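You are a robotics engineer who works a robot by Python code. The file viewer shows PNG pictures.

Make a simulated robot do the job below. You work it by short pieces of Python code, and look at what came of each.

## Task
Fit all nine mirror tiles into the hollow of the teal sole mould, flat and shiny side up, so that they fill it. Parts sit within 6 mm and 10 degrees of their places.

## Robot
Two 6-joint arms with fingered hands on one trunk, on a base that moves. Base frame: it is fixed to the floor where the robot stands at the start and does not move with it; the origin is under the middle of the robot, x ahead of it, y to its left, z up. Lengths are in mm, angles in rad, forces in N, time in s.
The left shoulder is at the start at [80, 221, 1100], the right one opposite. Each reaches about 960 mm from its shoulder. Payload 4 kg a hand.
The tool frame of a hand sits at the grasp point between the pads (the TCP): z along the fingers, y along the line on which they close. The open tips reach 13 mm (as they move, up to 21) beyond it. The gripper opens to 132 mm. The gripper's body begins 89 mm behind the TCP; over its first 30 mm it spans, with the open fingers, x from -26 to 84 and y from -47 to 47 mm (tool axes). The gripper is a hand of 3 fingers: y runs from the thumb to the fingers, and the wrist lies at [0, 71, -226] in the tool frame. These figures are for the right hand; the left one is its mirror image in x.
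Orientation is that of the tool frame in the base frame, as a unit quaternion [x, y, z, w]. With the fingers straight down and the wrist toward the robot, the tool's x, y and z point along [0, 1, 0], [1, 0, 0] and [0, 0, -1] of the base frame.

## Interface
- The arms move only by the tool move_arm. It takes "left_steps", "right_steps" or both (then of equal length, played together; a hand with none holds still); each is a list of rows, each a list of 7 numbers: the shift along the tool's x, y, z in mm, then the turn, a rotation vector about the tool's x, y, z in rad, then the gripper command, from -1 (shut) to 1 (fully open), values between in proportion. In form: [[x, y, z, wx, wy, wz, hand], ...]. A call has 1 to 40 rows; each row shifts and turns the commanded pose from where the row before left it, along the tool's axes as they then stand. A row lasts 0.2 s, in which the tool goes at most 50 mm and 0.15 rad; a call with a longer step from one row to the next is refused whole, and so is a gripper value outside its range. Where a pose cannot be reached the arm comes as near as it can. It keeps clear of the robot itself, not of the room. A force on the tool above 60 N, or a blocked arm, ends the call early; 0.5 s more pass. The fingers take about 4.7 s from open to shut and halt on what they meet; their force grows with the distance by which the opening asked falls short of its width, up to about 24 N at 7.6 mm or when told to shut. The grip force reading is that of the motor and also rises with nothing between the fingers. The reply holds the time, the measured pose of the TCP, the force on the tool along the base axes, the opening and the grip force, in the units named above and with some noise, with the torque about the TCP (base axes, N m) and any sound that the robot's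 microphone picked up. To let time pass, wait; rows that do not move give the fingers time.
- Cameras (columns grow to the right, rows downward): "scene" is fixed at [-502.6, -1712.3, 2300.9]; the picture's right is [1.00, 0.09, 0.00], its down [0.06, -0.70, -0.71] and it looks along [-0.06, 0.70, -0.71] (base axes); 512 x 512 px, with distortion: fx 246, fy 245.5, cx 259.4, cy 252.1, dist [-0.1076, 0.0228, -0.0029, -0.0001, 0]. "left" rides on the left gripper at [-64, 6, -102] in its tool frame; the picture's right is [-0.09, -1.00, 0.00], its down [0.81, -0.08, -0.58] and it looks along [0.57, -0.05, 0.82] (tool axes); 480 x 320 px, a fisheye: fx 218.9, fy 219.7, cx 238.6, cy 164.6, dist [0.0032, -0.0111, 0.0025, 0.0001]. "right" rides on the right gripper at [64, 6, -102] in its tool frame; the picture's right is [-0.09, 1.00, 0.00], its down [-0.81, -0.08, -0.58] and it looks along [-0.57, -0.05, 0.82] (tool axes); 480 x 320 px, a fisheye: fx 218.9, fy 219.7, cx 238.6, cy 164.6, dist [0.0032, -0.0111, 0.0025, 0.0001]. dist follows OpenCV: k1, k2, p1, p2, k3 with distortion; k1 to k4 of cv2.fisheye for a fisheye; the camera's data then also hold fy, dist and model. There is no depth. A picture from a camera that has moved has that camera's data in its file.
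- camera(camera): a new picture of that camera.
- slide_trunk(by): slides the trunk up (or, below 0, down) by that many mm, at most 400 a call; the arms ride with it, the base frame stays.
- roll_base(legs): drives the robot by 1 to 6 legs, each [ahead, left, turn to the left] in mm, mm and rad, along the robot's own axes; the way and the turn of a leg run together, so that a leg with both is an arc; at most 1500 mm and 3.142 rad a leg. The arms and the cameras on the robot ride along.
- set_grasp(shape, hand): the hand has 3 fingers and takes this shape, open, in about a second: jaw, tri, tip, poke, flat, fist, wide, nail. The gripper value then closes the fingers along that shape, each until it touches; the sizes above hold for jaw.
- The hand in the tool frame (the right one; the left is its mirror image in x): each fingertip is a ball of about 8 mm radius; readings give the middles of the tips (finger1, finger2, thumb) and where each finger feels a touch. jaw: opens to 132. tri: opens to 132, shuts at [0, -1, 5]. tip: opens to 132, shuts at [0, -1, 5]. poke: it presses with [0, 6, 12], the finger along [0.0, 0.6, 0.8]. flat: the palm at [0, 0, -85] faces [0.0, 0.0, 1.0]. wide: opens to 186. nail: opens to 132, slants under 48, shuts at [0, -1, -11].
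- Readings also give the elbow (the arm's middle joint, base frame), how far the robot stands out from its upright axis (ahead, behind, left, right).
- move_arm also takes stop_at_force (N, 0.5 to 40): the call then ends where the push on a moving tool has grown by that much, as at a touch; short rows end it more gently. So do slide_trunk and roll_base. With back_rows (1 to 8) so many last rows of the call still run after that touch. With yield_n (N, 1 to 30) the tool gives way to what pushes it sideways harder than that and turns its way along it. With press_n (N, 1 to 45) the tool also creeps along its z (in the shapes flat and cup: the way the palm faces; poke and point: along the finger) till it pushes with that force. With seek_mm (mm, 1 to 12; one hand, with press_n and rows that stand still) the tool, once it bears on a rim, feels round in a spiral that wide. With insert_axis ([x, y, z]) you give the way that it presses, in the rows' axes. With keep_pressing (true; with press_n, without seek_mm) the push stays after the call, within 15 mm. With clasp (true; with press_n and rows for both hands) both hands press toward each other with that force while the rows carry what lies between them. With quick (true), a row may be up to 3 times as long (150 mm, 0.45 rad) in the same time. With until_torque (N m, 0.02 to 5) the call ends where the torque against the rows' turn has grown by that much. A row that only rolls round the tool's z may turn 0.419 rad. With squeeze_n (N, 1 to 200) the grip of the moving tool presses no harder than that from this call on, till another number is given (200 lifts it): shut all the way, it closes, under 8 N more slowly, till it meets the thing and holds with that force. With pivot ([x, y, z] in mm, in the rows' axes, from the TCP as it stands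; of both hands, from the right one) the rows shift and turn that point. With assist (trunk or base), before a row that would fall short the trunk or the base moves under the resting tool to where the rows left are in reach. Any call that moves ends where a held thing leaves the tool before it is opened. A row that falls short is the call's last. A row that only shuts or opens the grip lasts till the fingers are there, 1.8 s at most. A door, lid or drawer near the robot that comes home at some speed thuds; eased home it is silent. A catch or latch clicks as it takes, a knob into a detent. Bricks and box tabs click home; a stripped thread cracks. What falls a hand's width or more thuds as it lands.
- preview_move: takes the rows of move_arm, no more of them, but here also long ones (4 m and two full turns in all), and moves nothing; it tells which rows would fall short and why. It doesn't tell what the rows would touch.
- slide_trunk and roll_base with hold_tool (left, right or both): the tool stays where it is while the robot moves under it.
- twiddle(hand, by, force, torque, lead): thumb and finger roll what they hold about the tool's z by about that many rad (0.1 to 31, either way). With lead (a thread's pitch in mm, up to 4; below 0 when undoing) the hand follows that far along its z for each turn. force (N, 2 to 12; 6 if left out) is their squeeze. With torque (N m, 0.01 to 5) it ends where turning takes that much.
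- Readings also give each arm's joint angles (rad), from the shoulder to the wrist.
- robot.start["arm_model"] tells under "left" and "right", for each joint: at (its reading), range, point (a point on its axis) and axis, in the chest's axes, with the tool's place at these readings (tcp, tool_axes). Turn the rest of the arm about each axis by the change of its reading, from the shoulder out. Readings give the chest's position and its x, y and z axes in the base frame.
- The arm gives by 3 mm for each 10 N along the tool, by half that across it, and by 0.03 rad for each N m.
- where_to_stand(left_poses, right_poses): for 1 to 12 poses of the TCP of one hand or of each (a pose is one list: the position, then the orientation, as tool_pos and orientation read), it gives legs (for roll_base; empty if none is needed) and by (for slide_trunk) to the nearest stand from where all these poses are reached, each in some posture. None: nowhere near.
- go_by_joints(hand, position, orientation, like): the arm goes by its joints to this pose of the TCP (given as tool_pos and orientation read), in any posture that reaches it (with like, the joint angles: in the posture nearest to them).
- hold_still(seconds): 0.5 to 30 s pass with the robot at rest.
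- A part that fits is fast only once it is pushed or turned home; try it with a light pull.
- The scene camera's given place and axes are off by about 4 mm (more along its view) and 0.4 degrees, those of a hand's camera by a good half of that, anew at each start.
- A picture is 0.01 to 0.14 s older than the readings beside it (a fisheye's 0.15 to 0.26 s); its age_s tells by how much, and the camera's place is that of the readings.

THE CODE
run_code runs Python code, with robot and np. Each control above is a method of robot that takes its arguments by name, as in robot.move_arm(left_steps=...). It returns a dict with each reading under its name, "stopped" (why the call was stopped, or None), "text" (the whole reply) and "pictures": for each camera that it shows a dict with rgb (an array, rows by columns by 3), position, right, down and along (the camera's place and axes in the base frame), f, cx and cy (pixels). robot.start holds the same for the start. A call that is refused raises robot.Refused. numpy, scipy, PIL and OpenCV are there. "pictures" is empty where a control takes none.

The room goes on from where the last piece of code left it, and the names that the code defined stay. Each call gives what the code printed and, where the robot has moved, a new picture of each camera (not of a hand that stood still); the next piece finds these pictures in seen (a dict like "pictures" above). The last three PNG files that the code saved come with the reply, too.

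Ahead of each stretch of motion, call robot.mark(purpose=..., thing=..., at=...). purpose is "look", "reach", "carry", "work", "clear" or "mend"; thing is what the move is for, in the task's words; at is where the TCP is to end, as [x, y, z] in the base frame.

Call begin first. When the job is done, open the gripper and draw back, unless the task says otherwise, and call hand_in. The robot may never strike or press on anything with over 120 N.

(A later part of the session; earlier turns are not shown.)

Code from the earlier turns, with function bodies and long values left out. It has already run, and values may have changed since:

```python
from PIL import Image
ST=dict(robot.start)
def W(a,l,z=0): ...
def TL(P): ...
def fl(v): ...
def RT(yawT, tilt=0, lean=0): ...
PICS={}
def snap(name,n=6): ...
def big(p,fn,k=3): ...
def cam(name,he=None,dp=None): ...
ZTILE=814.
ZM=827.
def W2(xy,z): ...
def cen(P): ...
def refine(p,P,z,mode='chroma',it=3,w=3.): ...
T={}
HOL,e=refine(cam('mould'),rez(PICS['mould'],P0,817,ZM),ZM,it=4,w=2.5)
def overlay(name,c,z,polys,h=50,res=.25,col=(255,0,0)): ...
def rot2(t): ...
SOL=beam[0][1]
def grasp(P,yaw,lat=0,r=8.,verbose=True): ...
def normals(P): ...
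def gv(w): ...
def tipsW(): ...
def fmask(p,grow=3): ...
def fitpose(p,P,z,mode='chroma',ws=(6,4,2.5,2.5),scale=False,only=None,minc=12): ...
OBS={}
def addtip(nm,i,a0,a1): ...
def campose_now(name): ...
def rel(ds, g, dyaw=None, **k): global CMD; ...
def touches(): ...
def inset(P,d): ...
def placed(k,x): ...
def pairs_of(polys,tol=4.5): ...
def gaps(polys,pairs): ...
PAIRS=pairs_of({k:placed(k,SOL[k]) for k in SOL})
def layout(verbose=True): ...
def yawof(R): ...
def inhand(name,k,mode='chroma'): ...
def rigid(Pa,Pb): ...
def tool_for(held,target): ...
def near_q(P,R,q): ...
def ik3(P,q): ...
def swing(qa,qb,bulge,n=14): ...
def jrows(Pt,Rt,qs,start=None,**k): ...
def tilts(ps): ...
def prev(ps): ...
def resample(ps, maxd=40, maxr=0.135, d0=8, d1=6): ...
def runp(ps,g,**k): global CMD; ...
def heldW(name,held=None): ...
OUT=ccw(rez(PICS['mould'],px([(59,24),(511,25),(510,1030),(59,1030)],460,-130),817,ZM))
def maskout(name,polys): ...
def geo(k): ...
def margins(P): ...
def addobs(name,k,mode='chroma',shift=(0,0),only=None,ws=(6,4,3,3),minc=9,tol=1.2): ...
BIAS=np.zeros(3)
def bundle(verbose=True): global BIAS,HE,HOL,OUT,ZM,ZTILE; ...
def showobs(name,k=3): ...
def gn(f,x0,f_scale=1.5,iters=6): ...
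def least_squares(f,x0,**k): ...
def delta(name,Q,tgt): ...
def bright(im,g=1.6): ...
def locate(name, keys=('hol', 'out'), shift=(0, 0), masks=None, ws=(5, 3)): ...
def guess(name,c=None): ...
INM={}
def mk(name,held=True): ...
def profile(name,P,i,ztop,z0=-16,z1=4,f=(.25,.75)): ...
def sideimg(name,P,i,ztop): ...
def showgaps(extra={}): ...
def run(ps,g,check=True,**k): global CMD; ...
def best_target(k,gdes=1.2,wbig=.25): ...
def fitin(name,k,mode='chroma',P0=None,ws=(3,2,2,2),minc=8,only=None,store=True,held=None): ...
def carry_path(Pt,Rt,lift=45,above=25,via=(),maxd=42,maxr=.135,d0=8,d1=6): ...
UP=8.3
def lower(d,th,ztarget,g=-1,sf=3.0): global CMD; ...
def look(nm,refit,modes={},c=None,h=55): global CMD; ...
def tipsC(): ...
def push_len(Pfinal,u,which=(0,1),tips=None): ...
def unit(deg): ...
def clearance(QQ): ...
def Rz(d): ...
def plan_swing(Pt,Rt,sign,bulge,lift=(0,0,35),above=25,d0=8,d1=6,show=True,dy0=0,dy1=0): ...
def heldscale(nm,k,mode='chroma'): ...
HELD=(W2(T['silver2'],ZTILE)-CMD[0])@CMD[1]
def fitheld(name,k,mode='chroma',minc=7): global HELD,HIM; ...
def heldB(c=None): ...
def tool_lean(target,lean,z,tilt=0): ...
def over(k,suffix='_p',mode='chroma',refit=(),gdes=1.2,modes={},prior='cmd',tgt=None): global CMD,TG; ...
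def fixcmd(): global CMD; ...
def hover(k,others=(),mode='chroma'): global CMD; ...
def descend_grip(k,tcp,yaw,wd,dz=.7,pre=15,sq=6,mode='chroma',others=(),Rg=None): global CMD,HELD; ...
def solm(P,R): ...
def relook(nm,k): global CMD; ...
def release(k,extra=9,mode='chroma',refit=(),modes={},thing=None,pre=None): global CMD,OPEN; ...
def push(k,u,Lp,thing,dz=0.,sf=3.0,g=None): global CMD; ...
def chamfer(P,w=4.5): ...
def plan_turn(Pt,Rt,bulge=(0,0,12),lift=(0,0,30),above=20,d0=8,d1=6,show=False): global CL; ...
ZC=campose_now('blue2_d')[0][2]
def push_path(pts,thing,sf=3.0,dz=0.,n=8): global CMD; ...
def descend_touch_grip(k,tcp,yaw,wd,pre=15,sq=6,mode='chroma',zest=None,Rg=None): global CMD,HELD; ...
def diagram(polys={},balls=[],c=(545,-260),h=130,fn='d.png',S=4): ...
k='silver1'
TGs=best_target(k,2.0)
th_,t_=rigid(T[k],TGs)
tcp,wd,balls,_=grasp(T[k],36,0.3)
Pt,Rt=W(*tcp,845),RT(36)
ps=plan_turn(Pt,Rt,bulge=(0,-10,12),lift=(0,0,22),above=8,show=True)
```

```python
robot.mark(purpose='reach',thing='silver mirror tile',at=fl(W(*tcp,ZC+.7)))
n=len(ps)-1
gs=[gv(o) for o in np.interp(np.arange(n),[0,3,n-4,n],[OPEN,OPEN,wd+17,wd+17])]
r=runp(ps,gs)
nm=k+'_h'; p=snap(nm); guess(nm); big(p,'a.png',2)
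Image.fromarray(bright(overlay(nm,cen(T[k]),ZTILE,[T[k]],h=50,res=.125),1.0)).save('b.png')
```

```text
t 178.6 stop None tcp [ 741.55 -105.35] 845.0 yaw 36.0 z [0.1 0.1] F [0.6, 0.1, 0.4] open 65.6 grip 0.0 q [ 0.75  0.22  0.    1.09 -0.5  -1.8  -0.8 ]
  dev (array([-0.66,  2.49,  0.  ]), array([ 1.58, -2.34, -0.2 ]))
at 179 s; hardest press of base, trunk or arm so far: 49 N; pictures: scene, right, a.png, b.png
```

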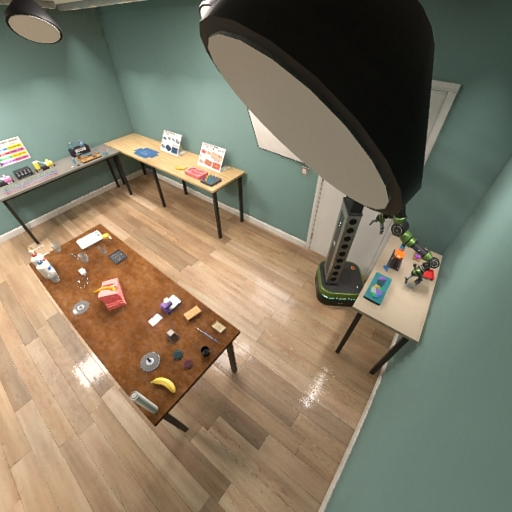

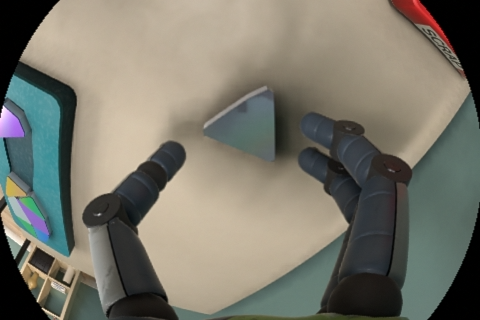

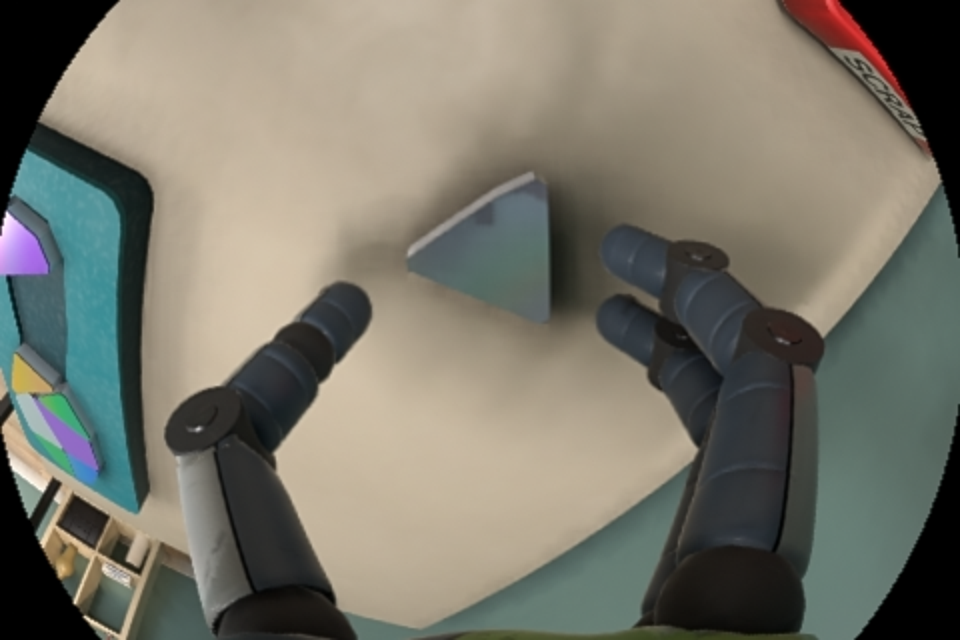

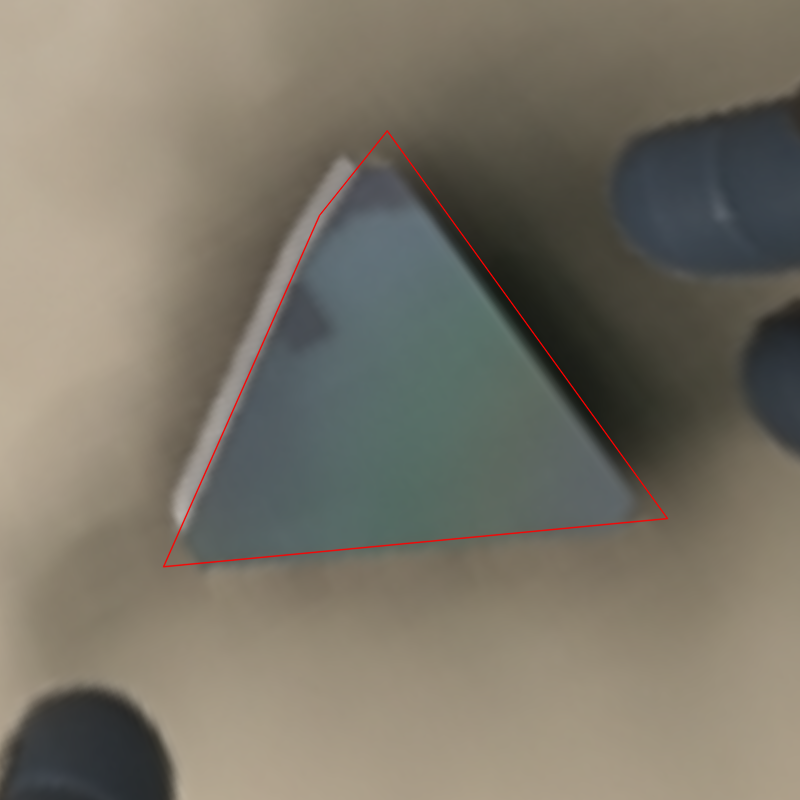

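```python
T_old=T[k].copy()
for mode in ('chroma','rgb'):
    Q,x,O,e=fitpose(cam(nm),T[k],ZTILE,mode,ws=(3,2,2),scale=True,minc=8); print(mode,x,np.bincount(O[:,0].astype(int)),e)
    try:
        Q2,es=refine(cam(nm),Q,ZTILE,mode,w=1.8); print(Q2,es,normals(Q2),np.linalg.norm(np.roll(Q2,-1,0)-Q2,axis=1))
    except Exception as ex: print(ex)
print(np.linalg.norm(np.roll(T[k],-1,0)-T[k],axis=1), BIAS)
print([kk for kk in OBS if kk[1]=='silver1'])
Image.fromarray(bright(overlay(nm,cen(T[k]),ZTILE,[Q,chamfer(Q)],h=45,res=.1),1.3)).save('b.png')
```

```text
chroma [-0.47 -1.26  0.16 -0.02] [ 5 25 31 23] 0.09693967577675622
[[ 744.72  -72.08]
 [ 735.33  -87.29]
 [ 718.3  -125.75]
 [ 780.29 -120.  ]] [np.float64(0.1), np.float64(0.07), np.float64(0.08), np.float64(0.07)] [148.3  156.12 -84.7   36.58] [17.87 42.06 62.25 59.68]
rgb [-0.75 -1.33  0.16 -0.02] [ 5 25 32 30] 0.09251035445728117
[[ 744.51  -71.96]
 [ 735.29  -86.47]
 [ 718.11 -125.76]
 [ 779.96 -120.25]] [np.float64(0.04), np.float64(0.07), np.float64(0.14), np.float64(0.05)] [147.58 156.38 -84.91  36.28] [17.2  42.88 62.1  59.91]
[13.52 48.06 63.27 59.79] [-0.01  0.03 -0.46]
[]
at 179 s; hardest press of base, trunk or arm so far: 49 N; pictures: b.png
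```

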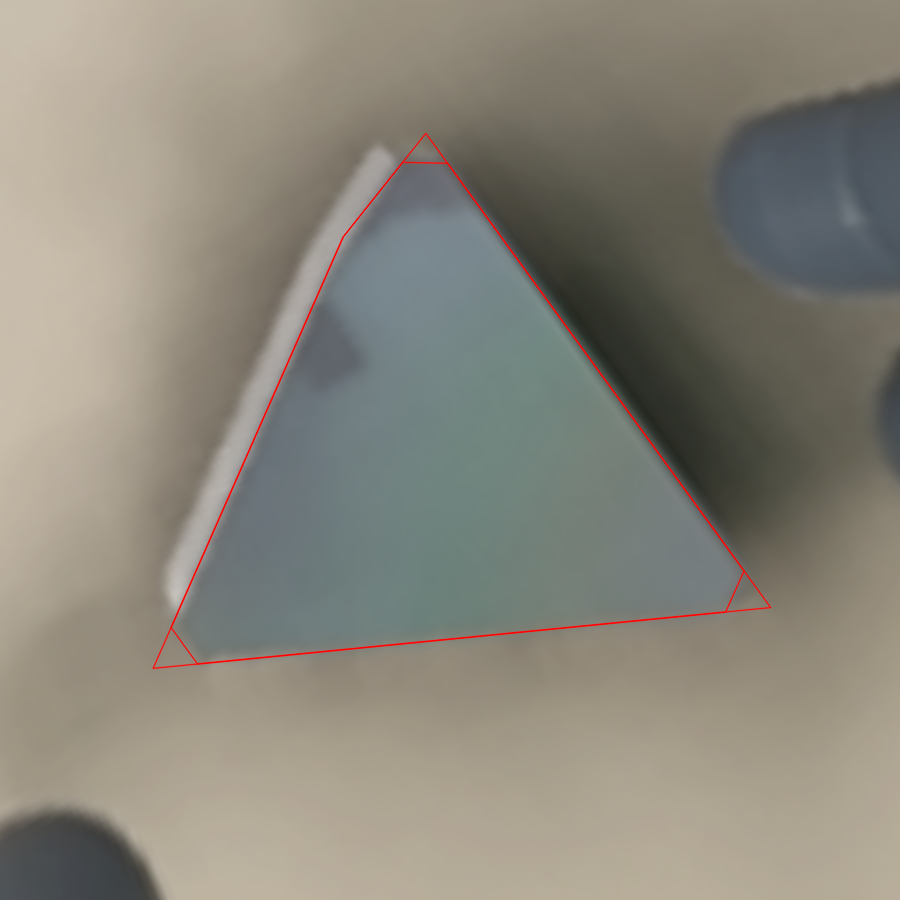

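```python
T[k]=Q2.copy(); yaw=36.3
tcp,wd,balls,_=grasp(T[k],yaw,0)
for lat in (-1,1): grasp(T[k],yaw,lat)
C=chamfer(T[k]); print(C, balls[2])
# centre the thumb on the cut corner
y_=unit(yaw); x_=np.array([-y_[1],y_[0]]); lat=(T[k][2]-cen(T[k]))@x_; print('lat',lat)
tcp,wd,balls,_=grasp(T[k],yaw,lat)
descend_touch_grip(k,tcp,yaw,wd,pre=15,sq=6,mode='rgb')
```

```text
tcp [ 741.96 -109.32] yaw 36.3 width 48.3 finger diff 0.0 angles [-0. -0.  1.] to corner [12.8 14.9  1.3]
tcp [ 742.53 -110.14] yaw 36.3 width 48.3 finger diff 0.0 angles [-0. -0.  1.] to corner [13.8 13.9  0.3]
tcp [ 741.37 -108.51] yaw 36.3 width 48.3 finger diff 0.0 angles [-0. -0.  1.] to corner [11.8 15.9  2.2]
[[ 746.87  -75.17]
 [ 742.37  -75.32]
 [ 735.29  -86.47]
 [ 719.87 -121.72]
 [ 722.5  -125.37]
 [ 775.39 -120.66]
 [ 777.25 -116.56]] [ 715.26 -128.93]
lat 0.8700530926176449
tcp [ 741.44 -108.62] yaw 36.3 width 48.3 finger diff 0.0 angles [-0. -0.  1.] to corner [11.9 15.8  2.2]
t 180.1 stop None tcp [ 740.65 -106.74] 816.5 yaw 36.4 z [-0.1  0.2] F [-0.7, 0.8, -0.1] open 63.0 grip 0.1 q [ 0.75  0.26  0.    0.94 -0.49 -1.7  -0.76]
t 181.7 stop stopped in row 6 (right hand): the force on the tool changed by as much as was asked; the commanded pose now lies on the row's line, as far along as the tool got tcp [ 741.69 -106.32] 815.6 yaw 36.4 z [0.  0.2] F [0.6, 0.7, 1.3] open 62.8 grip 0.0 q [ 0.75  0.27  0.    0.92 -0.49 -1.69 -0.76]
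seen [-1.87 -1.01  0.1   8.74] 0.09316003881224066
last shift [-1.87 -1.01  0.6 ]
t 183.7 stop None tcp [ 739.8  -108.21] 816.2 yaw 36.4 z [0.  0.1] F [0.1, -0.3, -0.4] open 45.1 grip 6.3 q [ 0.76  0.26  0.    0.93 -0.49 -1.69 -0.76]
{'right_touch': [[12.3, 23.0, 4.6], [-12.4, 23.3, 5.9], [-0.7, -26.7, 4.1]]} [[11.5, 28.9, 5.0], [-11.4, 29.4, 6.1], [0.1, -33.5, 3.5]] [0.01, -0.02, 0.02]
held shift [-1.65 -1.32  0.33] [ 7 22 32 12] 0.18 scale 0.022
at 184 s; hardest press of base, trunk or arm so far: 49 N; pictures: scene, right, a.png, b.png
```

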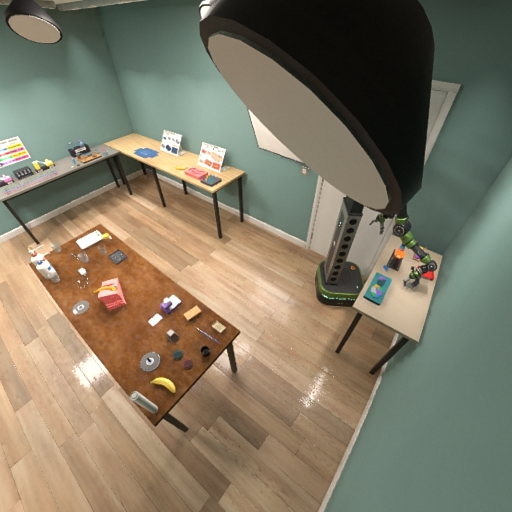

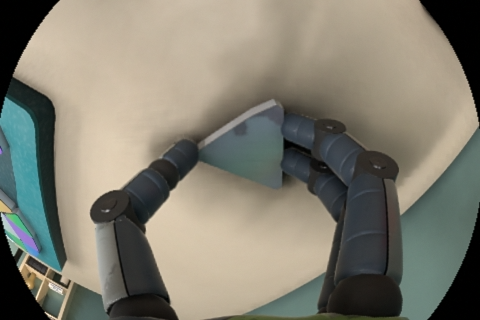

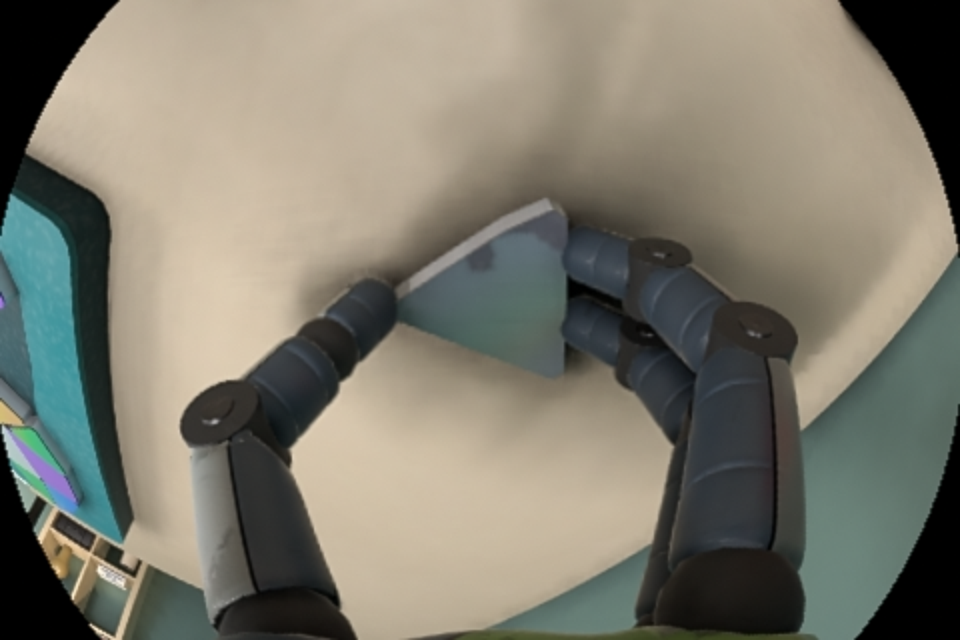

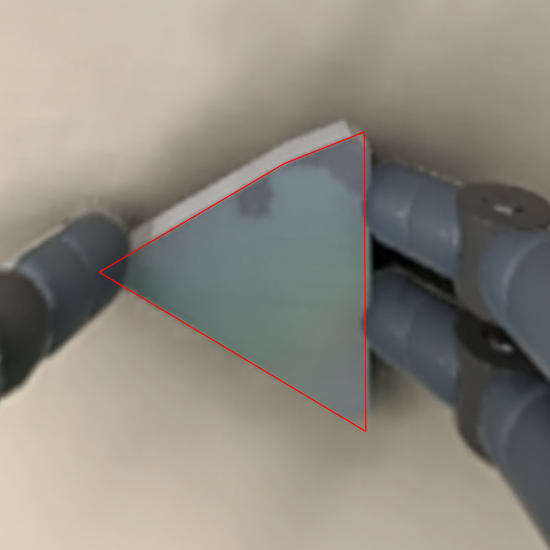

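```python
nm=k+'_g'
Pv,Rv=W(0,0,0),RT(0); PICS['_v']=dict(PICS[nm],tool=(Pv,Rv),dp=np.zeros(6)); c=cam('_v'); c['mask']=fmask(c,-1)
X=Pv+HELD@Rv.T; zt=X[:,2].mean()
for mode in('rgb','chroma'):
    Q3,es=refine(c,TL(X),zt,mode,w=1.5); print(Q3,es,normals(Q3),np.linalg.norm(np.roll(Q3,-1,0)-Q3,axis=1))
Q3,es=refine(c,TL(X),zt,'rgb',w=1.5)
Image.fromarray(bright(overlay('_v',cen(Q3),zt,[Q3,chamfer(Q3)],h=45,res=.1),1.3)).save('b.png'); del PICS['_v']
print(chamfer(Q3)); print([p for p in PAIRS if 'silver1' in (p[0],p[2]) or 'blue1' in (p[0],p[2])])
```

```text
[[ 23.53  27.07]
 [  6.82  20.48]
 [-31.    -1.41]
 [ 23.25 -33.93]] [np.float64(0.04), np.float64(0.09), np.float64(0.12), np.float64(0.25)] [ 111.54  120.06 -120.94   -0.27] [17.97 43.7  63.24 61.  ]
[[ 23.27  26.68]
 [  6.68  19.89]
 [-30.59  -1.5 ]
 [ 23.59 -34.07]] [np.float64(0.04), np.float64(0.07), np.float64(0.07), np.float64(0.28)] [ 112.26  119.85 -121.01    0.31] [17.92 42.98 63.22 60.75]
[[ 23.51  23.06]
 [ 19.79  25.6 ]
 [  6.82  20.48]
 [-27.16   0.81]
 [-27.2   -3.69]
 [ 19.35 -31.59]
 [ 23.27 -29.38]]
[('purple2', 4, 'silver1', 2, array([0.08, 0.92])), ('silver1', 0, 'hol', 10, array([0.08, 0.92])), ('silver1', 1, 'hol', 11, array([0.08, 0.84])), ('silver1', 3, 'blue1', 0, array([0.08, 0.92])), ('blue1', 1, 'hol', 1, array([0.08, 0.92])), ('blue1', 3, 'hol', 10, array([0.08, 0.92])), ('blue1', 2, 'yellow', 2, array([0.08, 0.92]))]
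at 184 s; hardest press of base, trunk or arm so far: 49 N; pictures: b.png
```

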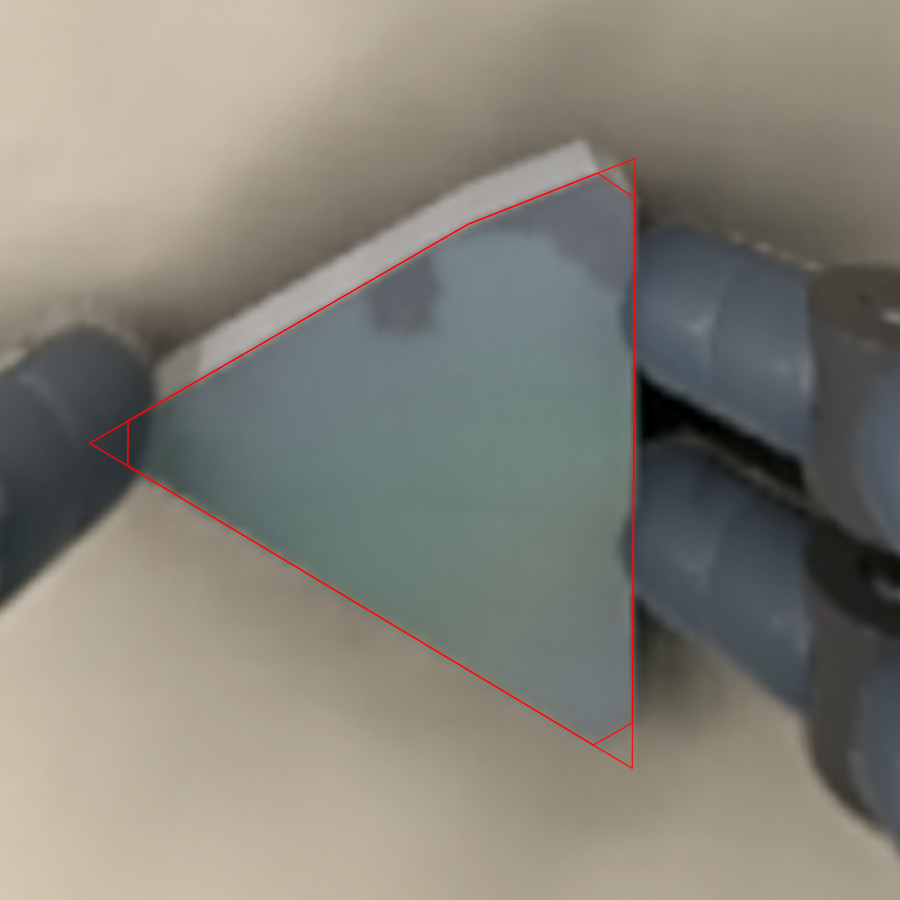

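```python
Q4=cen(Q3)+(Q3-cen(Q3))*.99
th_,t_=rigid(Q4,T[k]); T[k]=Q4@rot2(th_).T+t_
HELD=(W2(Q4,zt)-Pv)@Rv
layout(True)
for m in INM:
    N_=placed(m,SOL[m]); print(m,cen(INM[m])-cen(N_),round(np.degrees(rigid(N_,INM[m])[0]),1))
TG=best_target(k,2.0)
Pt,Rt=tool_lean(TG,10,853); print(TL(Pt),yawof(Rt))
for dz in (0,11,12,13):
    X=Pt-[0,0,dz]+np.array(ST['right_fingertips'])@Rt.T; print(np.c_[TL(X),X[:,2]], heldB((Pt-[0,0,dz],Rt))[1])
diagram({k:TG},TL(X),c=(545,-230),h=90,S=5)
fixcmd()
ps=plan_turn(Pt,Rt,bulge=(10,-25,10),lift=(0,0,35),above=15,show=True)
```

```text
gaps [1.08 0.92] rms 0.16055103053705502
('purple2', 0, 'hol', 12) [1.07 1.17]
('purple2', 1, 'hol', 13) [1.78 1.11]
('purple2', 2, 'hol', 14) [0.84 0.77]
('purple2', 3, 'hol', 0) [1.19 1.56]
('purple2', 4, 'silver1', 2) [0.96 0.94]
('silver1', 0, 'hol', 10) [0.95 1.38]
('silver1', 1, 'hol', 11) [1.02 1.1 ]
('silver1', 3, 'blue1', 0) [0.98 0.9 ]
('blue1', 1, 'hol', 1) [1.01 1.18]
('blue1', 3, 'hol', 10) [1.26 0.91]
('blue1', 2, 'yellow', 2) [1.01 0.87]
('yellow', 0, 'hol', 2) [1.15 1.06]
('yellow', 1, 'green2', 0) [0.9  0.95]
('yellow', 1, 'silver2', 3) [0.95 0.94]
('green2', 2, 'hol', 9) [1.12 1.06]
('green2', 1, 'purple1', 2) [0.89 0.97]
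('silver2', 0, 'hol', 3) [0.98 0.95]
('silver2', 2, 'purple1', 3) [0.69 0.9 ]
('silver2', 1, 'green1', 2) [0.98 0.85]
('purple1', 1, 'hol', 8) [1.   0.96]
('purple1', 0, 'blue2', 1) [0.87 1.07]
('blue2', 0, 'hol', 7) [0.93 1.08]
('blue2', 3, 'hol', 6) [1.13 1.2 ]
('blue2', 2, 'green1', 1) [0.76 1.01]
('green1', 0, 'hol', 5) [1.19 1.04]
('green1', 3, 'hol', 4) [0.97 1.09]
purple2 [ 540.86 -191.7 ] 26.3
silver1 [ 554.56 -221.06] -157.5
blue1 [ 541.5  -254.66] -177.1
yellow [ 529.97 -294.6 ] -113.7
green2 [ 558.82 -304.22] 149.2
silver2 [ 524.16 -346.12] -21.5
purple1 [ 560.86 -338.76] 40.5
blue2 [ 564.5  -382.31] 101.6
green1 [ 535.83 -384.77] -11.5
blue2 [ 0.04 -0.34] 0.5
green1 [ 0.88 -0.66] 0.7
silver2 [ 0.07 -1.37] 0.7
purple1 [-0.55 -1.71] 0.9
green2 [ 2.26 -3.42] 1.0
yellow [-1.68 -5.45] -2.7
purple2 [-0.15 -2.92] -1.2
target offset [-1.45 -4.7  -1.15] gaps [('purple2', array([2., 2.])), ('hol', array([2. , 2.1])), ('hol', array([2.6, 2. ]))]
[ 556.32 -224.7 ] -122.43525150247675
[[ 551.23 -254.15  843.06]
 [ 531.74 -242.12  841.89]
 [ 574.42 -196.39  855.37]] [11.77 14.65 21.15 11.82]
[[ 551.23 -254.15  832.06]
 [ 531.74 -242.12  830.89]
 [ 574.42 -196.39  844.37]] [ 0.77  3.65 10.15  0.82]
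[[ 551.23 -254.15  831.06]
 [ 531.74 -242.12  829.89]
 [ 574.42 -196.39  843.37]] [-0.23  2.65  9.15 -0.18]
[[ 551.23 -254.15  830.06]
 [ 531.74 -242.12  828.89]
 [ 574.42 -196.39  842.37]] [-1.23  1.65  8.15 -1.18]
tcp [ 737. -109.] 815 elb [496. -10.] 1203 wr [794. -68.] 1041 [ 0.76  0.26  0.    0.93 -0.49 -1.69 -0.76]
tcp [ 733. -120.] 853 elb [484. -12.] 1199 wr [797. -86.] 1078 [ 0.8   0.23  0.    1.1  -0.46 -1.87 -0.72]
tcp [ 715. -141.] 858 elb [480. -23.] 1198 wr [ 787. -127.] 1083 [ 0.89  0.23  0.    1.11 -0.35 -1.96 -0.51]
tcp [ 698. -160.] 863 elb [448. -21.] 1189 wr [ 749. -156.] 1093 [ 0.99  0.14  0.    1.26 -0.22 -1.97 -0.29]
tcp [ 678. -178.] 867 elb [425. -19.] 1185 wr [ 712. -189.] 1100 [ 1.1   0.08  0.    1.35 -0.06 -1.97 -0.08]
tcp [ 658. -193.] 869 elb [408. -17.] 1182 wr [ 674. -221.] 1103 [ 1.22  0.04  0.    1.41  0.1  -1.97  0.11]
tcp [ 635. -204.] 871 elb [398. -17.] 1181 wr [ 636. -253.] 1102 [ 1.35  0.02  0.    1.43  0.26 -1.97  0.31]
tcp [ 613. -213.] 871 elb [391. -17.] 1181 wr [ 596. -280.] 1097 [ 1.47  0.01  0.    1.43  0.42 -1.97  0.5 ]
tcp [ 590. -218.] 870 elb [388. -22.] 1181 wr [ 561. -304.] 1088 [ 1.59  0.02  0.    1.39  0.56 -1.97  0.72]
tcp [ 567. -223.] 869 elb [383. -22.] 1181 wr [ 523. -320.] 1080 [ 1.7   0.01  0.    1.37  0.67 -1.94  0.93]
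tcp [ 556. -225.] 853 elb [378. -16.] 1180 wr [ 498. -317.] 1063 [ 1.76 -0.01  0.    1.34  0.7  -1.86  0.97]
turn -159 tilt 9 26 every row is in reach {'shoe': 71, 'sign': 296, 'rack': 259, 'tray': 86, 'mould': 6, 'wallA': 81, 'wallL': 507, 'table': 0, 'leftarm': 261} [ 0.75 -0.02  0.    0.93 -0.51 -1.97 -0.82] [ 1.76  0.26  0.    1.43  0.71 -1.69  1.  ]
at 184 s; hardest press of base, trunk or arm so far: 49 N; pictures: scene, d.png
```

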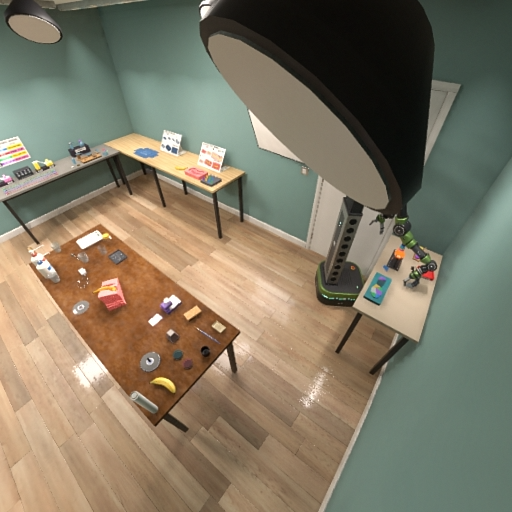

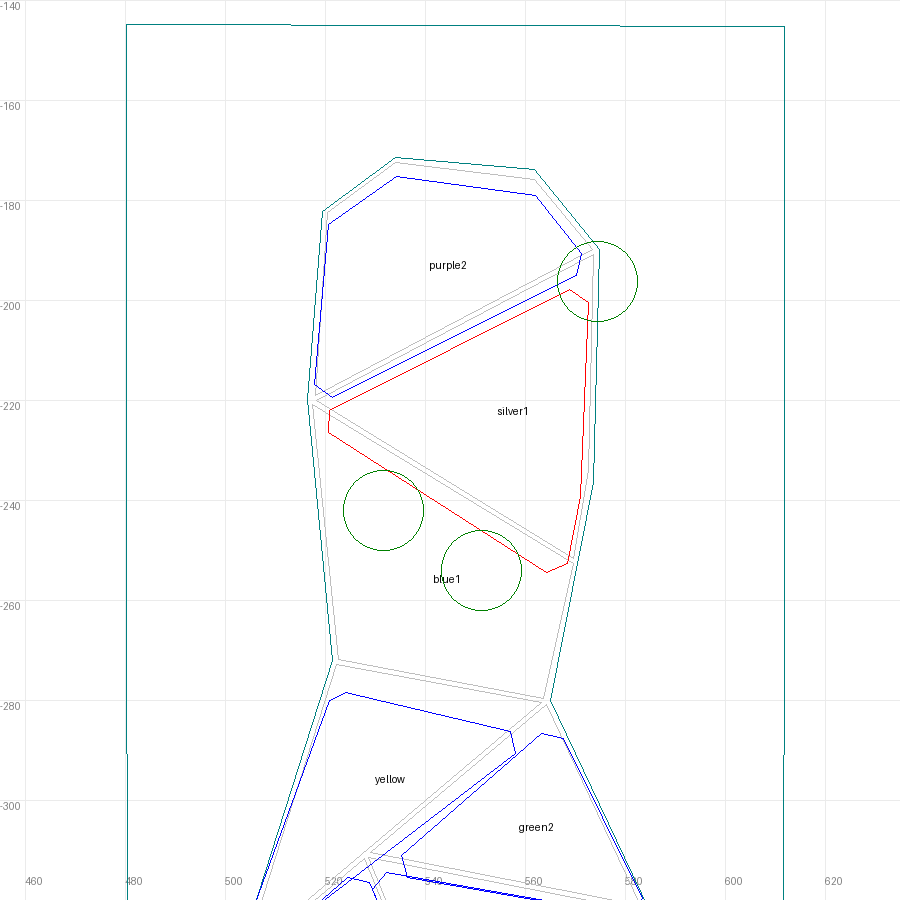

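```python
robot.mark(purpose='carry',thing='silver mirror tile',at=fl(Pt-[0,0,12.5]))
r=runp(ps,-1); touches()
d,th=over(k,prior='read',tgt=TG,mode='rgb',refit=[])
```

```text
t 189.3 stop None tcp [ 554.45 -223.54] 854.5 yaw -122.2 z [5.5 8.3] F [0.6, -0.2, -0.5] open 45.0 grip 5.4 q [ 1.76 -0.02  0.    1.35  0.7  -1.87  0.96]
  dev (array([-1.87,  1.16,  1.5 ]), array([-1.51, -3.25,  3.52]))
{'right_touch': [[11.9, 23.3, 5.0], [-11.5, 22.8, 5.0], [-0.7, -26.2, 4.4]]} [[11.5, 28.9, 5.0], [-11.4, 29.4, 6.1], [0.3, -34.3, 3.7]] [0.0, -0.01, 0.02]
located [ 556.15 -226.72] 853.97 -121.85 dp [-0.25 -3.6  -0.53  0.1  -2.08  5.93] med 0.18 {'hol': 55, 'out': 76}
held shift [-0.79  0.06  0.32] [ 7 22 32 15] 0.21 scale 0.014
shift [-0.37  1.38] turn -0.87
bottom over rim [13.  15.9 22.3 12.7]
purple2/hol12 [3.4 3.2]; purple2/hol13 [5.1 3.9]; purple2/hol14 [3.2 2.8]; purple2/hol0 [1.4 1.1]; purple2/silver1 [3.7 3.2]; silver1/hol10 [0.8 1.3]; silver1/hol11 [2.  2.2]; yellow/hol2 [ 1.9 -0.6]; yellow/green2 [2.7 0.5]; yellow/silver2 [ 0.7 -0.7]; green2/hol9 [0.1 0.8]; green2/purple1 [-0.2 -0. ]; silver2/hol3 [0.7 1.1]; silver2/purple1 [-0.1  0. ]; silver2/green1 [0.5 0.4]; purple1/hol8 [1.3 1.7]; purple1/blue2 [-0.5 -0.1]; blue2/hol7 [0.7 1.1]; blue2/hol6 [0.6 0.8]; blue2/green1 [0.  0.1]; green1/hol5 [1.  1.1]; green1/hol4 [1.  1.5]
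at 189 s; hardest press of base, trunk or arm so far: 49 N; pictures: scene, right, a.png, b.png
```

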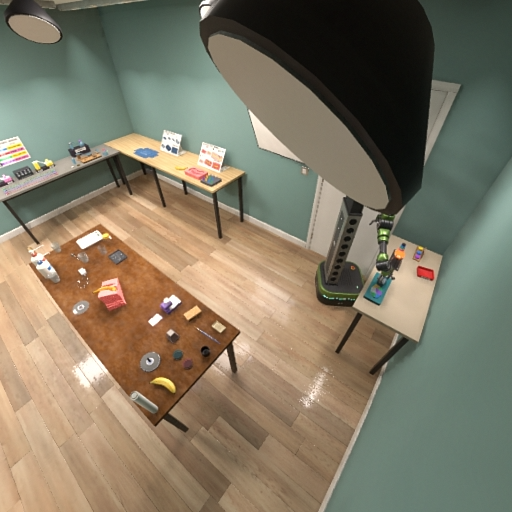

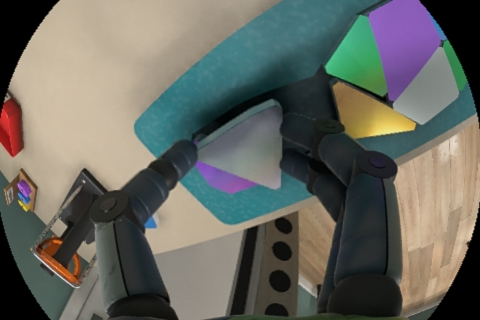

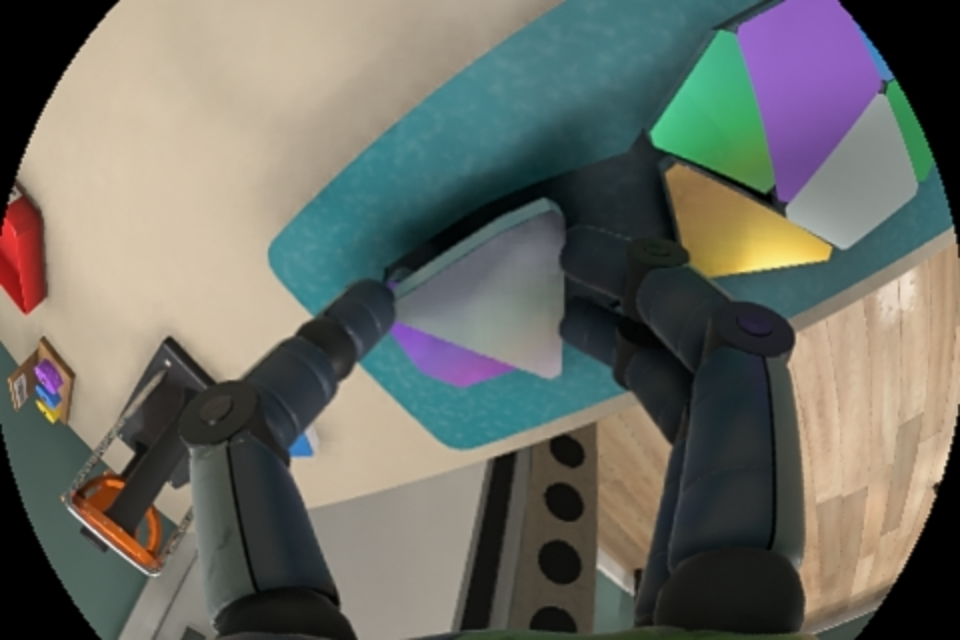

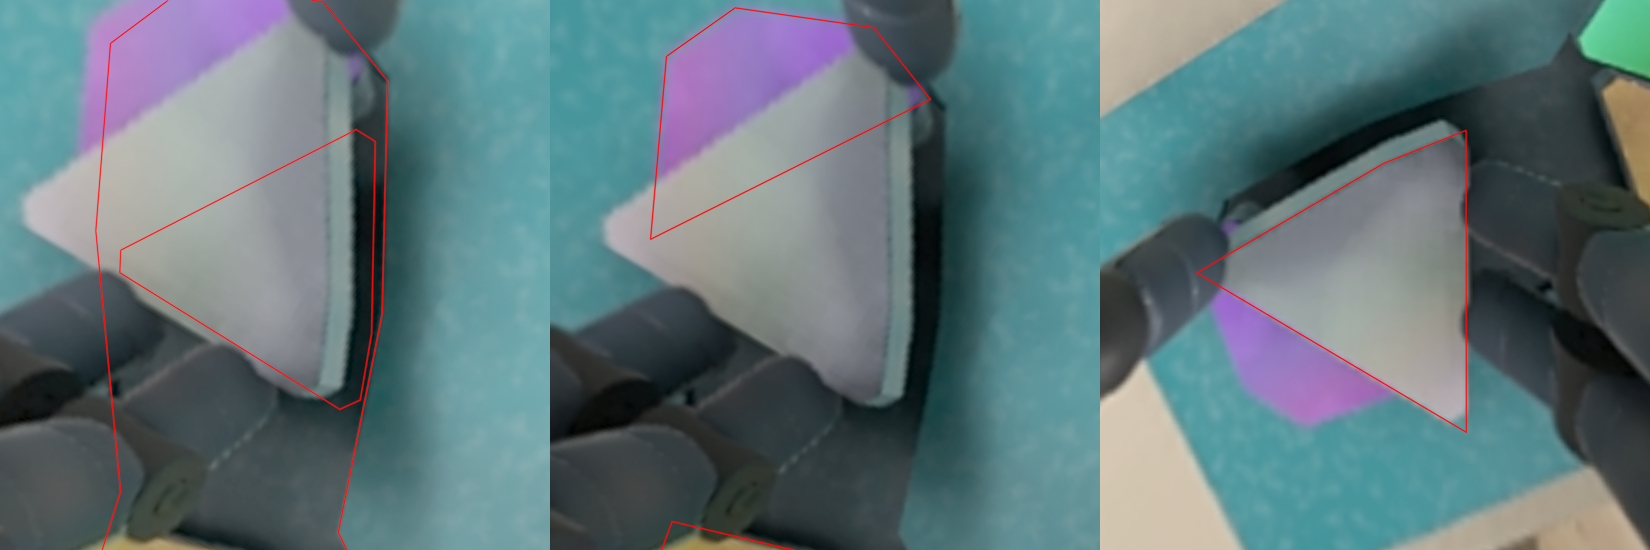

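```python
for m,mode in (('yellow','chroma'),('green2','chroma'),('purple1','chroma'),('silver2','rgb')): fitin('silver1_p',m,mode,store=False)
r=lower(d,th,842.0)
d,th=relook('silver1_q',k)
QQ_={m:fitin('silver1_q',m,mode,store=False) for m,mode in (('yellow','chroma'),('green2','chroma'),('purple1','chroma'),('silver2','rgb'))}
Image.fromarray(bright(overlay('silver1_q',(545,-315),ZM+UP,list(QQ_.values()),h=60,res=.15),1.1)).save('c.png')
```

```text
yellow off its place [-2.04 -6.12] -2.17 deg; scale 0.009 [22 38 14] 0.1
green2 off its place [ 3.21 -4.96] 0.67 deg; scale 0.017 [21 26 20] 0.2
purple1 off its place [-0.46 -3.45] 0.55 deg; scale -0.001 [ 0  7 29 31] 0.0
silver2 off its place [ 0.11 -2.73] 0.42 deg; scale -0.009 [21  0 31 14] 0.1
t 191.4 stop None tcp [ 553.34 -222.7 ] 841.9 yaw -123.1 z [5.4 8.2] F [0.7, -1.2, 0.3] open 45.0 grip 5.5 q [ 1.77 -0.01  0.    1.31  0.7  -1.83  0.94]
located [ 554.96 -225.2 ] 841.75 -122.71 dp [ 0.04 -2.98 -0.15  0.39 -2.24  7.36] med 0.2 {'hol': 53, 'out': 74}
shift [ 0.87 -0.13] turn -0.02
bottom over rim [ 0.7  3.6 10.   0.6]
[('purple2', array([1.4, 1.7])), ('hol', array([2.7, 2.9])), ('hol', array([3.4, 3.1]))]
yellow off its place [-2.09 -6.01] -2.14 deg; scale 0.011 [19 38 13] 0.1
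green2 off its place [ 3.28 -4.81] 0.62 deg; scale 0.075 [21 26 20] 0.2
purple1 off its place [-0.42 -3.29] 0.52 deg; scale -0.002 [ 0  1 29 25] 0.0
silver2 off its place [ 0.14 -2.55] 0.51 deg; scale -0.008 [17  0 26 14] 0.1
at 191 s; hardest press of base, trunk or arm so far: 49 N; pictures: scene, right, a.png, b.png, c.png
```

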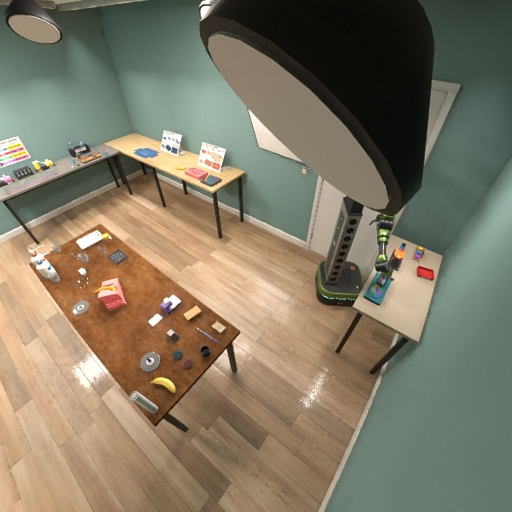

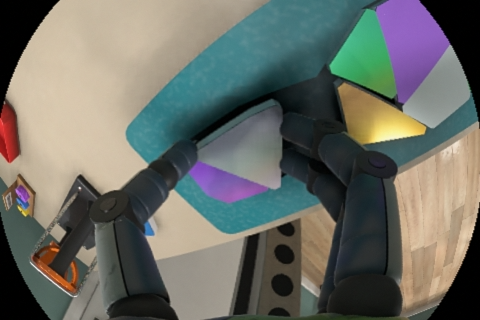

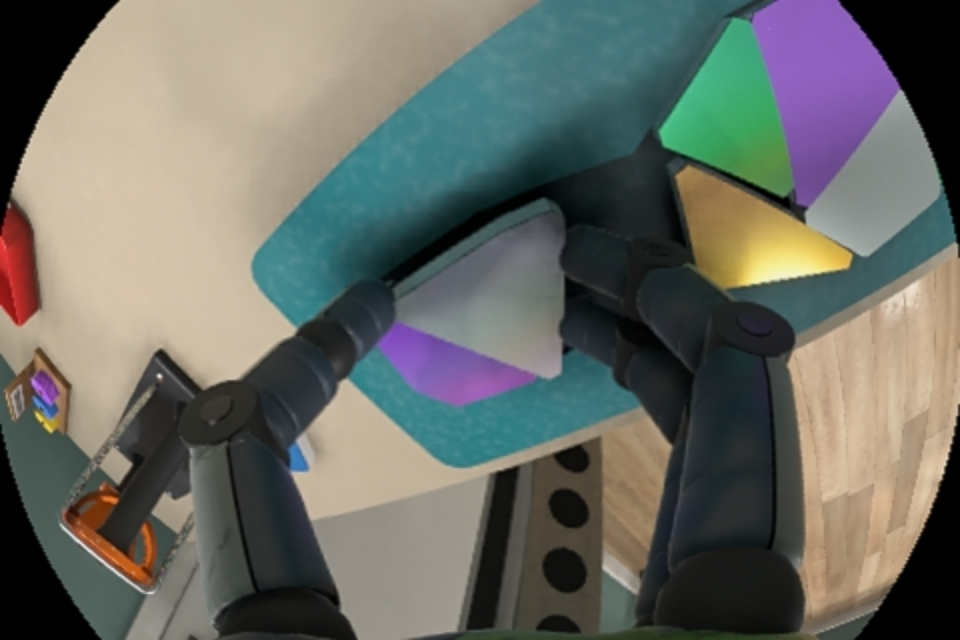

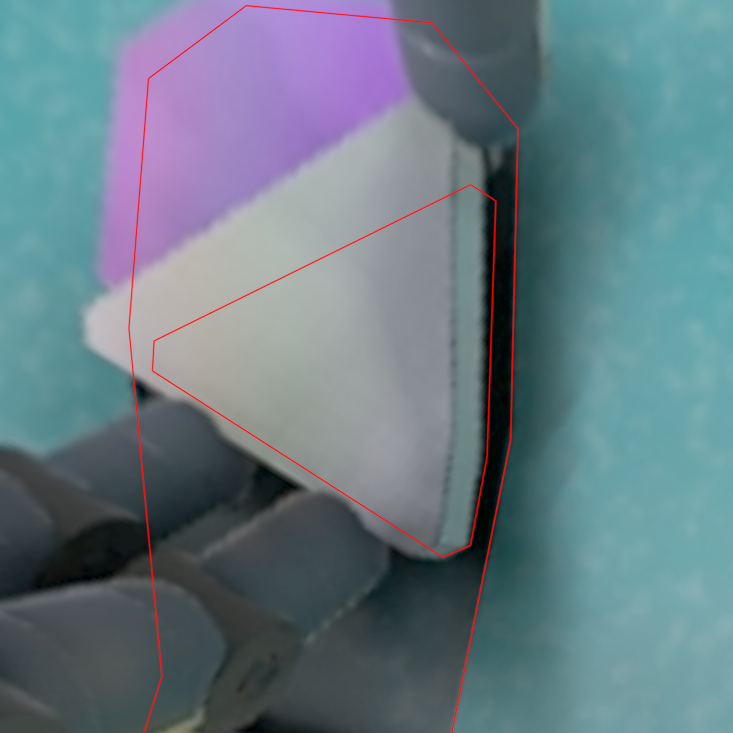

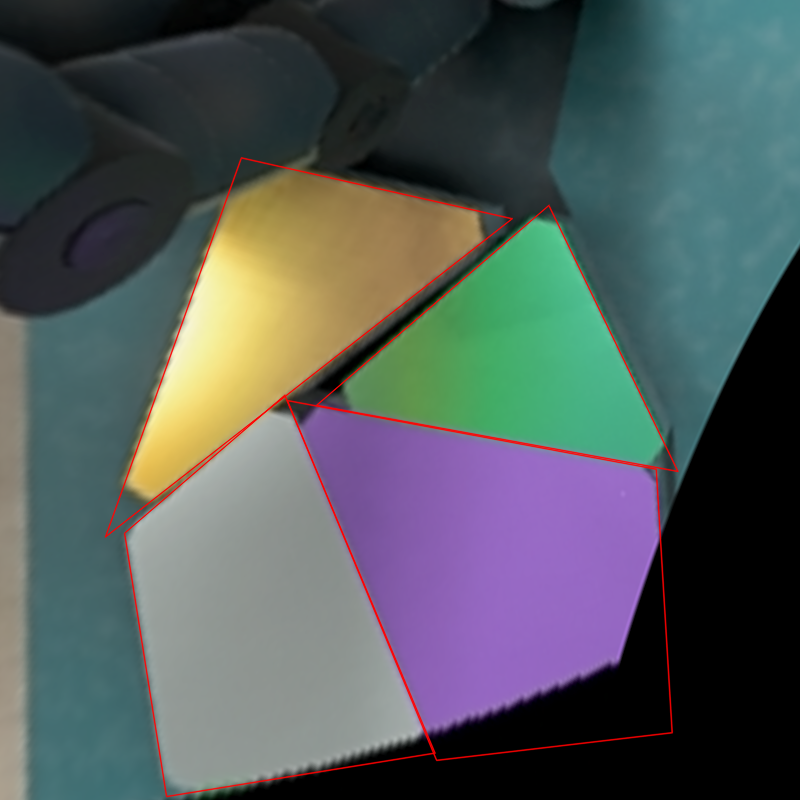

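```python
Qh,zt=heldW('silver1_q')
Qp=fitin('silver1_q','purple2','chroma',store=False,held=(Qh,zt),only=[1,2,3])
Qb,zb=heldB(); showgaps({'purple2':Qp,k:Qb})
Image.fromarray(np.hstack([bright(overlay('silver1_q',(545,-205),ZM+UP,[Qp,INM['purple2']],h=60,res=.15),1.1),bright(overlay('silver1_q',(545,-240),ZM,[HOL,OUT],h=120,res=.3),1.1)])).save('c.png')
```

```text
purple2 off its place [ 0.13 -2.64] -1.67 deg; scale 0.026 [ 0 14  7 17] 0.02
purple2/hol12 [3.2 2.8]; purple2/hol13 [4.9 3.5]; purple2/hol14 [3.2 2.7]; purple2/hol0 [1.7 1.1]; purple2/silver1 [1.8 1.6]; silver1/hol10 [2.7 2.9]; silver1/hol11 [3.4 3.1]; yellow/hol2 [ 1.9 -0.6]; yellow/green2 [2.7 0.5]; yellow/silver2 [ 0.7 -0.7]; green2/hol9 [0.1 0.8]; green2/purple1 [-0.2 -0. ]; silver2/hol3 [0.7 1.1]; silver2/purple1 [-0.1  0. ]; silver2/green1 [0.5 0.4]; purple1/hol8 [1.3 1.7]; purple1/blue2 [-0.5 -0.1]; blue2/hol7 [0.7 1.1]; blue2/hol6 [0.6 0.8]; blue2/green1 [0.  0.1]; green1/hol5 [1.  1.1]; green1/hol4 [1.  1.5]
at 191 s; hardest press of base, trunk or arm so far: 49 N; pictures: c.png
```

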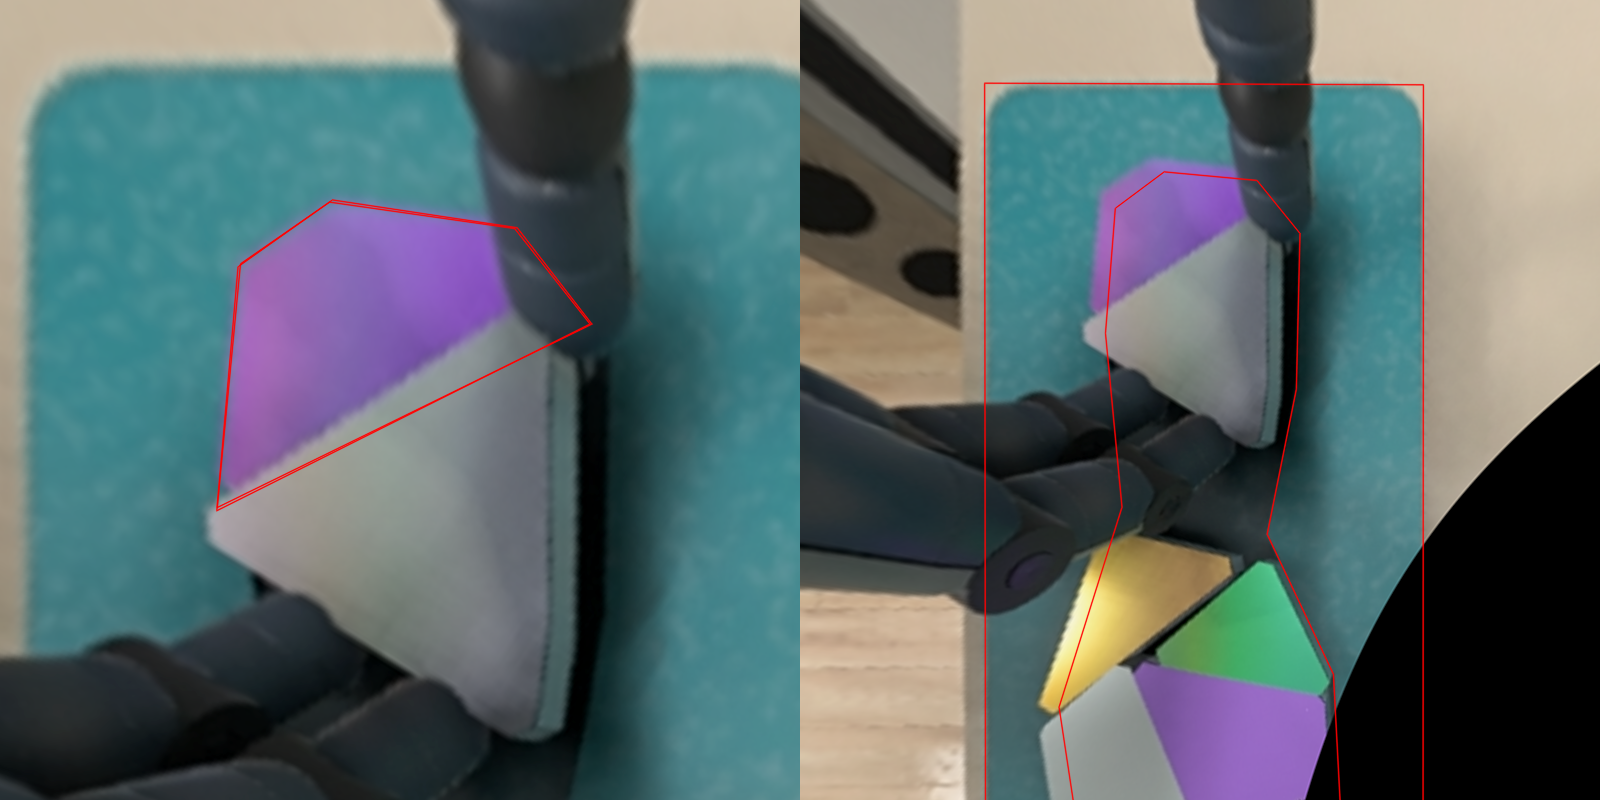

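```python
release(k,extra=9,mode='rgb',refit=['purple2'],thing='silver mirror tile',pre=(0.7,-0.6,-1.0))
print(tipsC()); touches()
```

```text
t 192.7 stop None tcp [ 554.32 -222.2 ] 841.3 yaw -123.1 z [5.4 8.2] F [0.4, -0.2, -0.1] open 53.6 grip 0.1 q [ 1.76 -0.01  0.    1.31  0.7  -1.83  0.94]
located [ 555.74 -225.9 ] 841.17 -122.74 dp [-0.76 -3.88 -0.13  0.38 -2.89  6.67] med 0.21 {'hol': 27, 'out': 75}
silver1 off its place [-0.83 -4.69] -1.68 deg; scale 0.005 [ 7 22 32 31] 0.1
purple2 off its place [ 0.03 -3.02] -0.86 deg; scale 0.014 [ 0 14  7 17 33] 0.2
purple2/hol12 [3.2 3.1]; purple2/hol13 [5.1 4. ]; purple2/hol14 [3.4 3.1]; purple2/hol0 [1.5 1.4]; purple2/silver1 [1.7 2.4]; silver1/hol10 [1.6 1.6]; silver1/hol11 [2.  1.1]; yellow/hol2 [ 1.9 -0.6]; yellow/green2 [2.7 0.5]; yellow/silver2 [ 0.7 -0.7]; green2/hol9 [0.1 0.8]; green2/purple1 [-0.2 -0. ]; silver2/hol3 [0.7 1.1]; silver2/purple1 [-0.1  0. ]; silver2/green1 [0.5 0.4]; purple1/hol8 [1.3 1.7]; purple1/blue2 [-0.5 -0.1]; blue2/hol7 [0.7 1.1]; blue2/hol6 [0.6 0.8]; blue2/green1 [0.  0.1]; green1/hol5 [1.  1.1]; green1/hol4 [1.  1.5]
[[ 548.54 -259.49  829.43]
 [ 528.52 -246.07  829.75]
 [ 576.8  -194.29  842.91]]
{'right_touch': [[11.7, 22.8, 4.9], [-10.8, 23.1, 5.6], [-0.1, -27.2, 4.4]]} [[12.1, 33.7, 6.0], [-12.0, 33.2, 5.7], [0.6, -37.7, 4.9]] [-0.01, 0.01, 0.01]
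at 193 s; hardest press of base, trunk or arm so far: 49 N; pictures: scene, right, a.png, b.png
```

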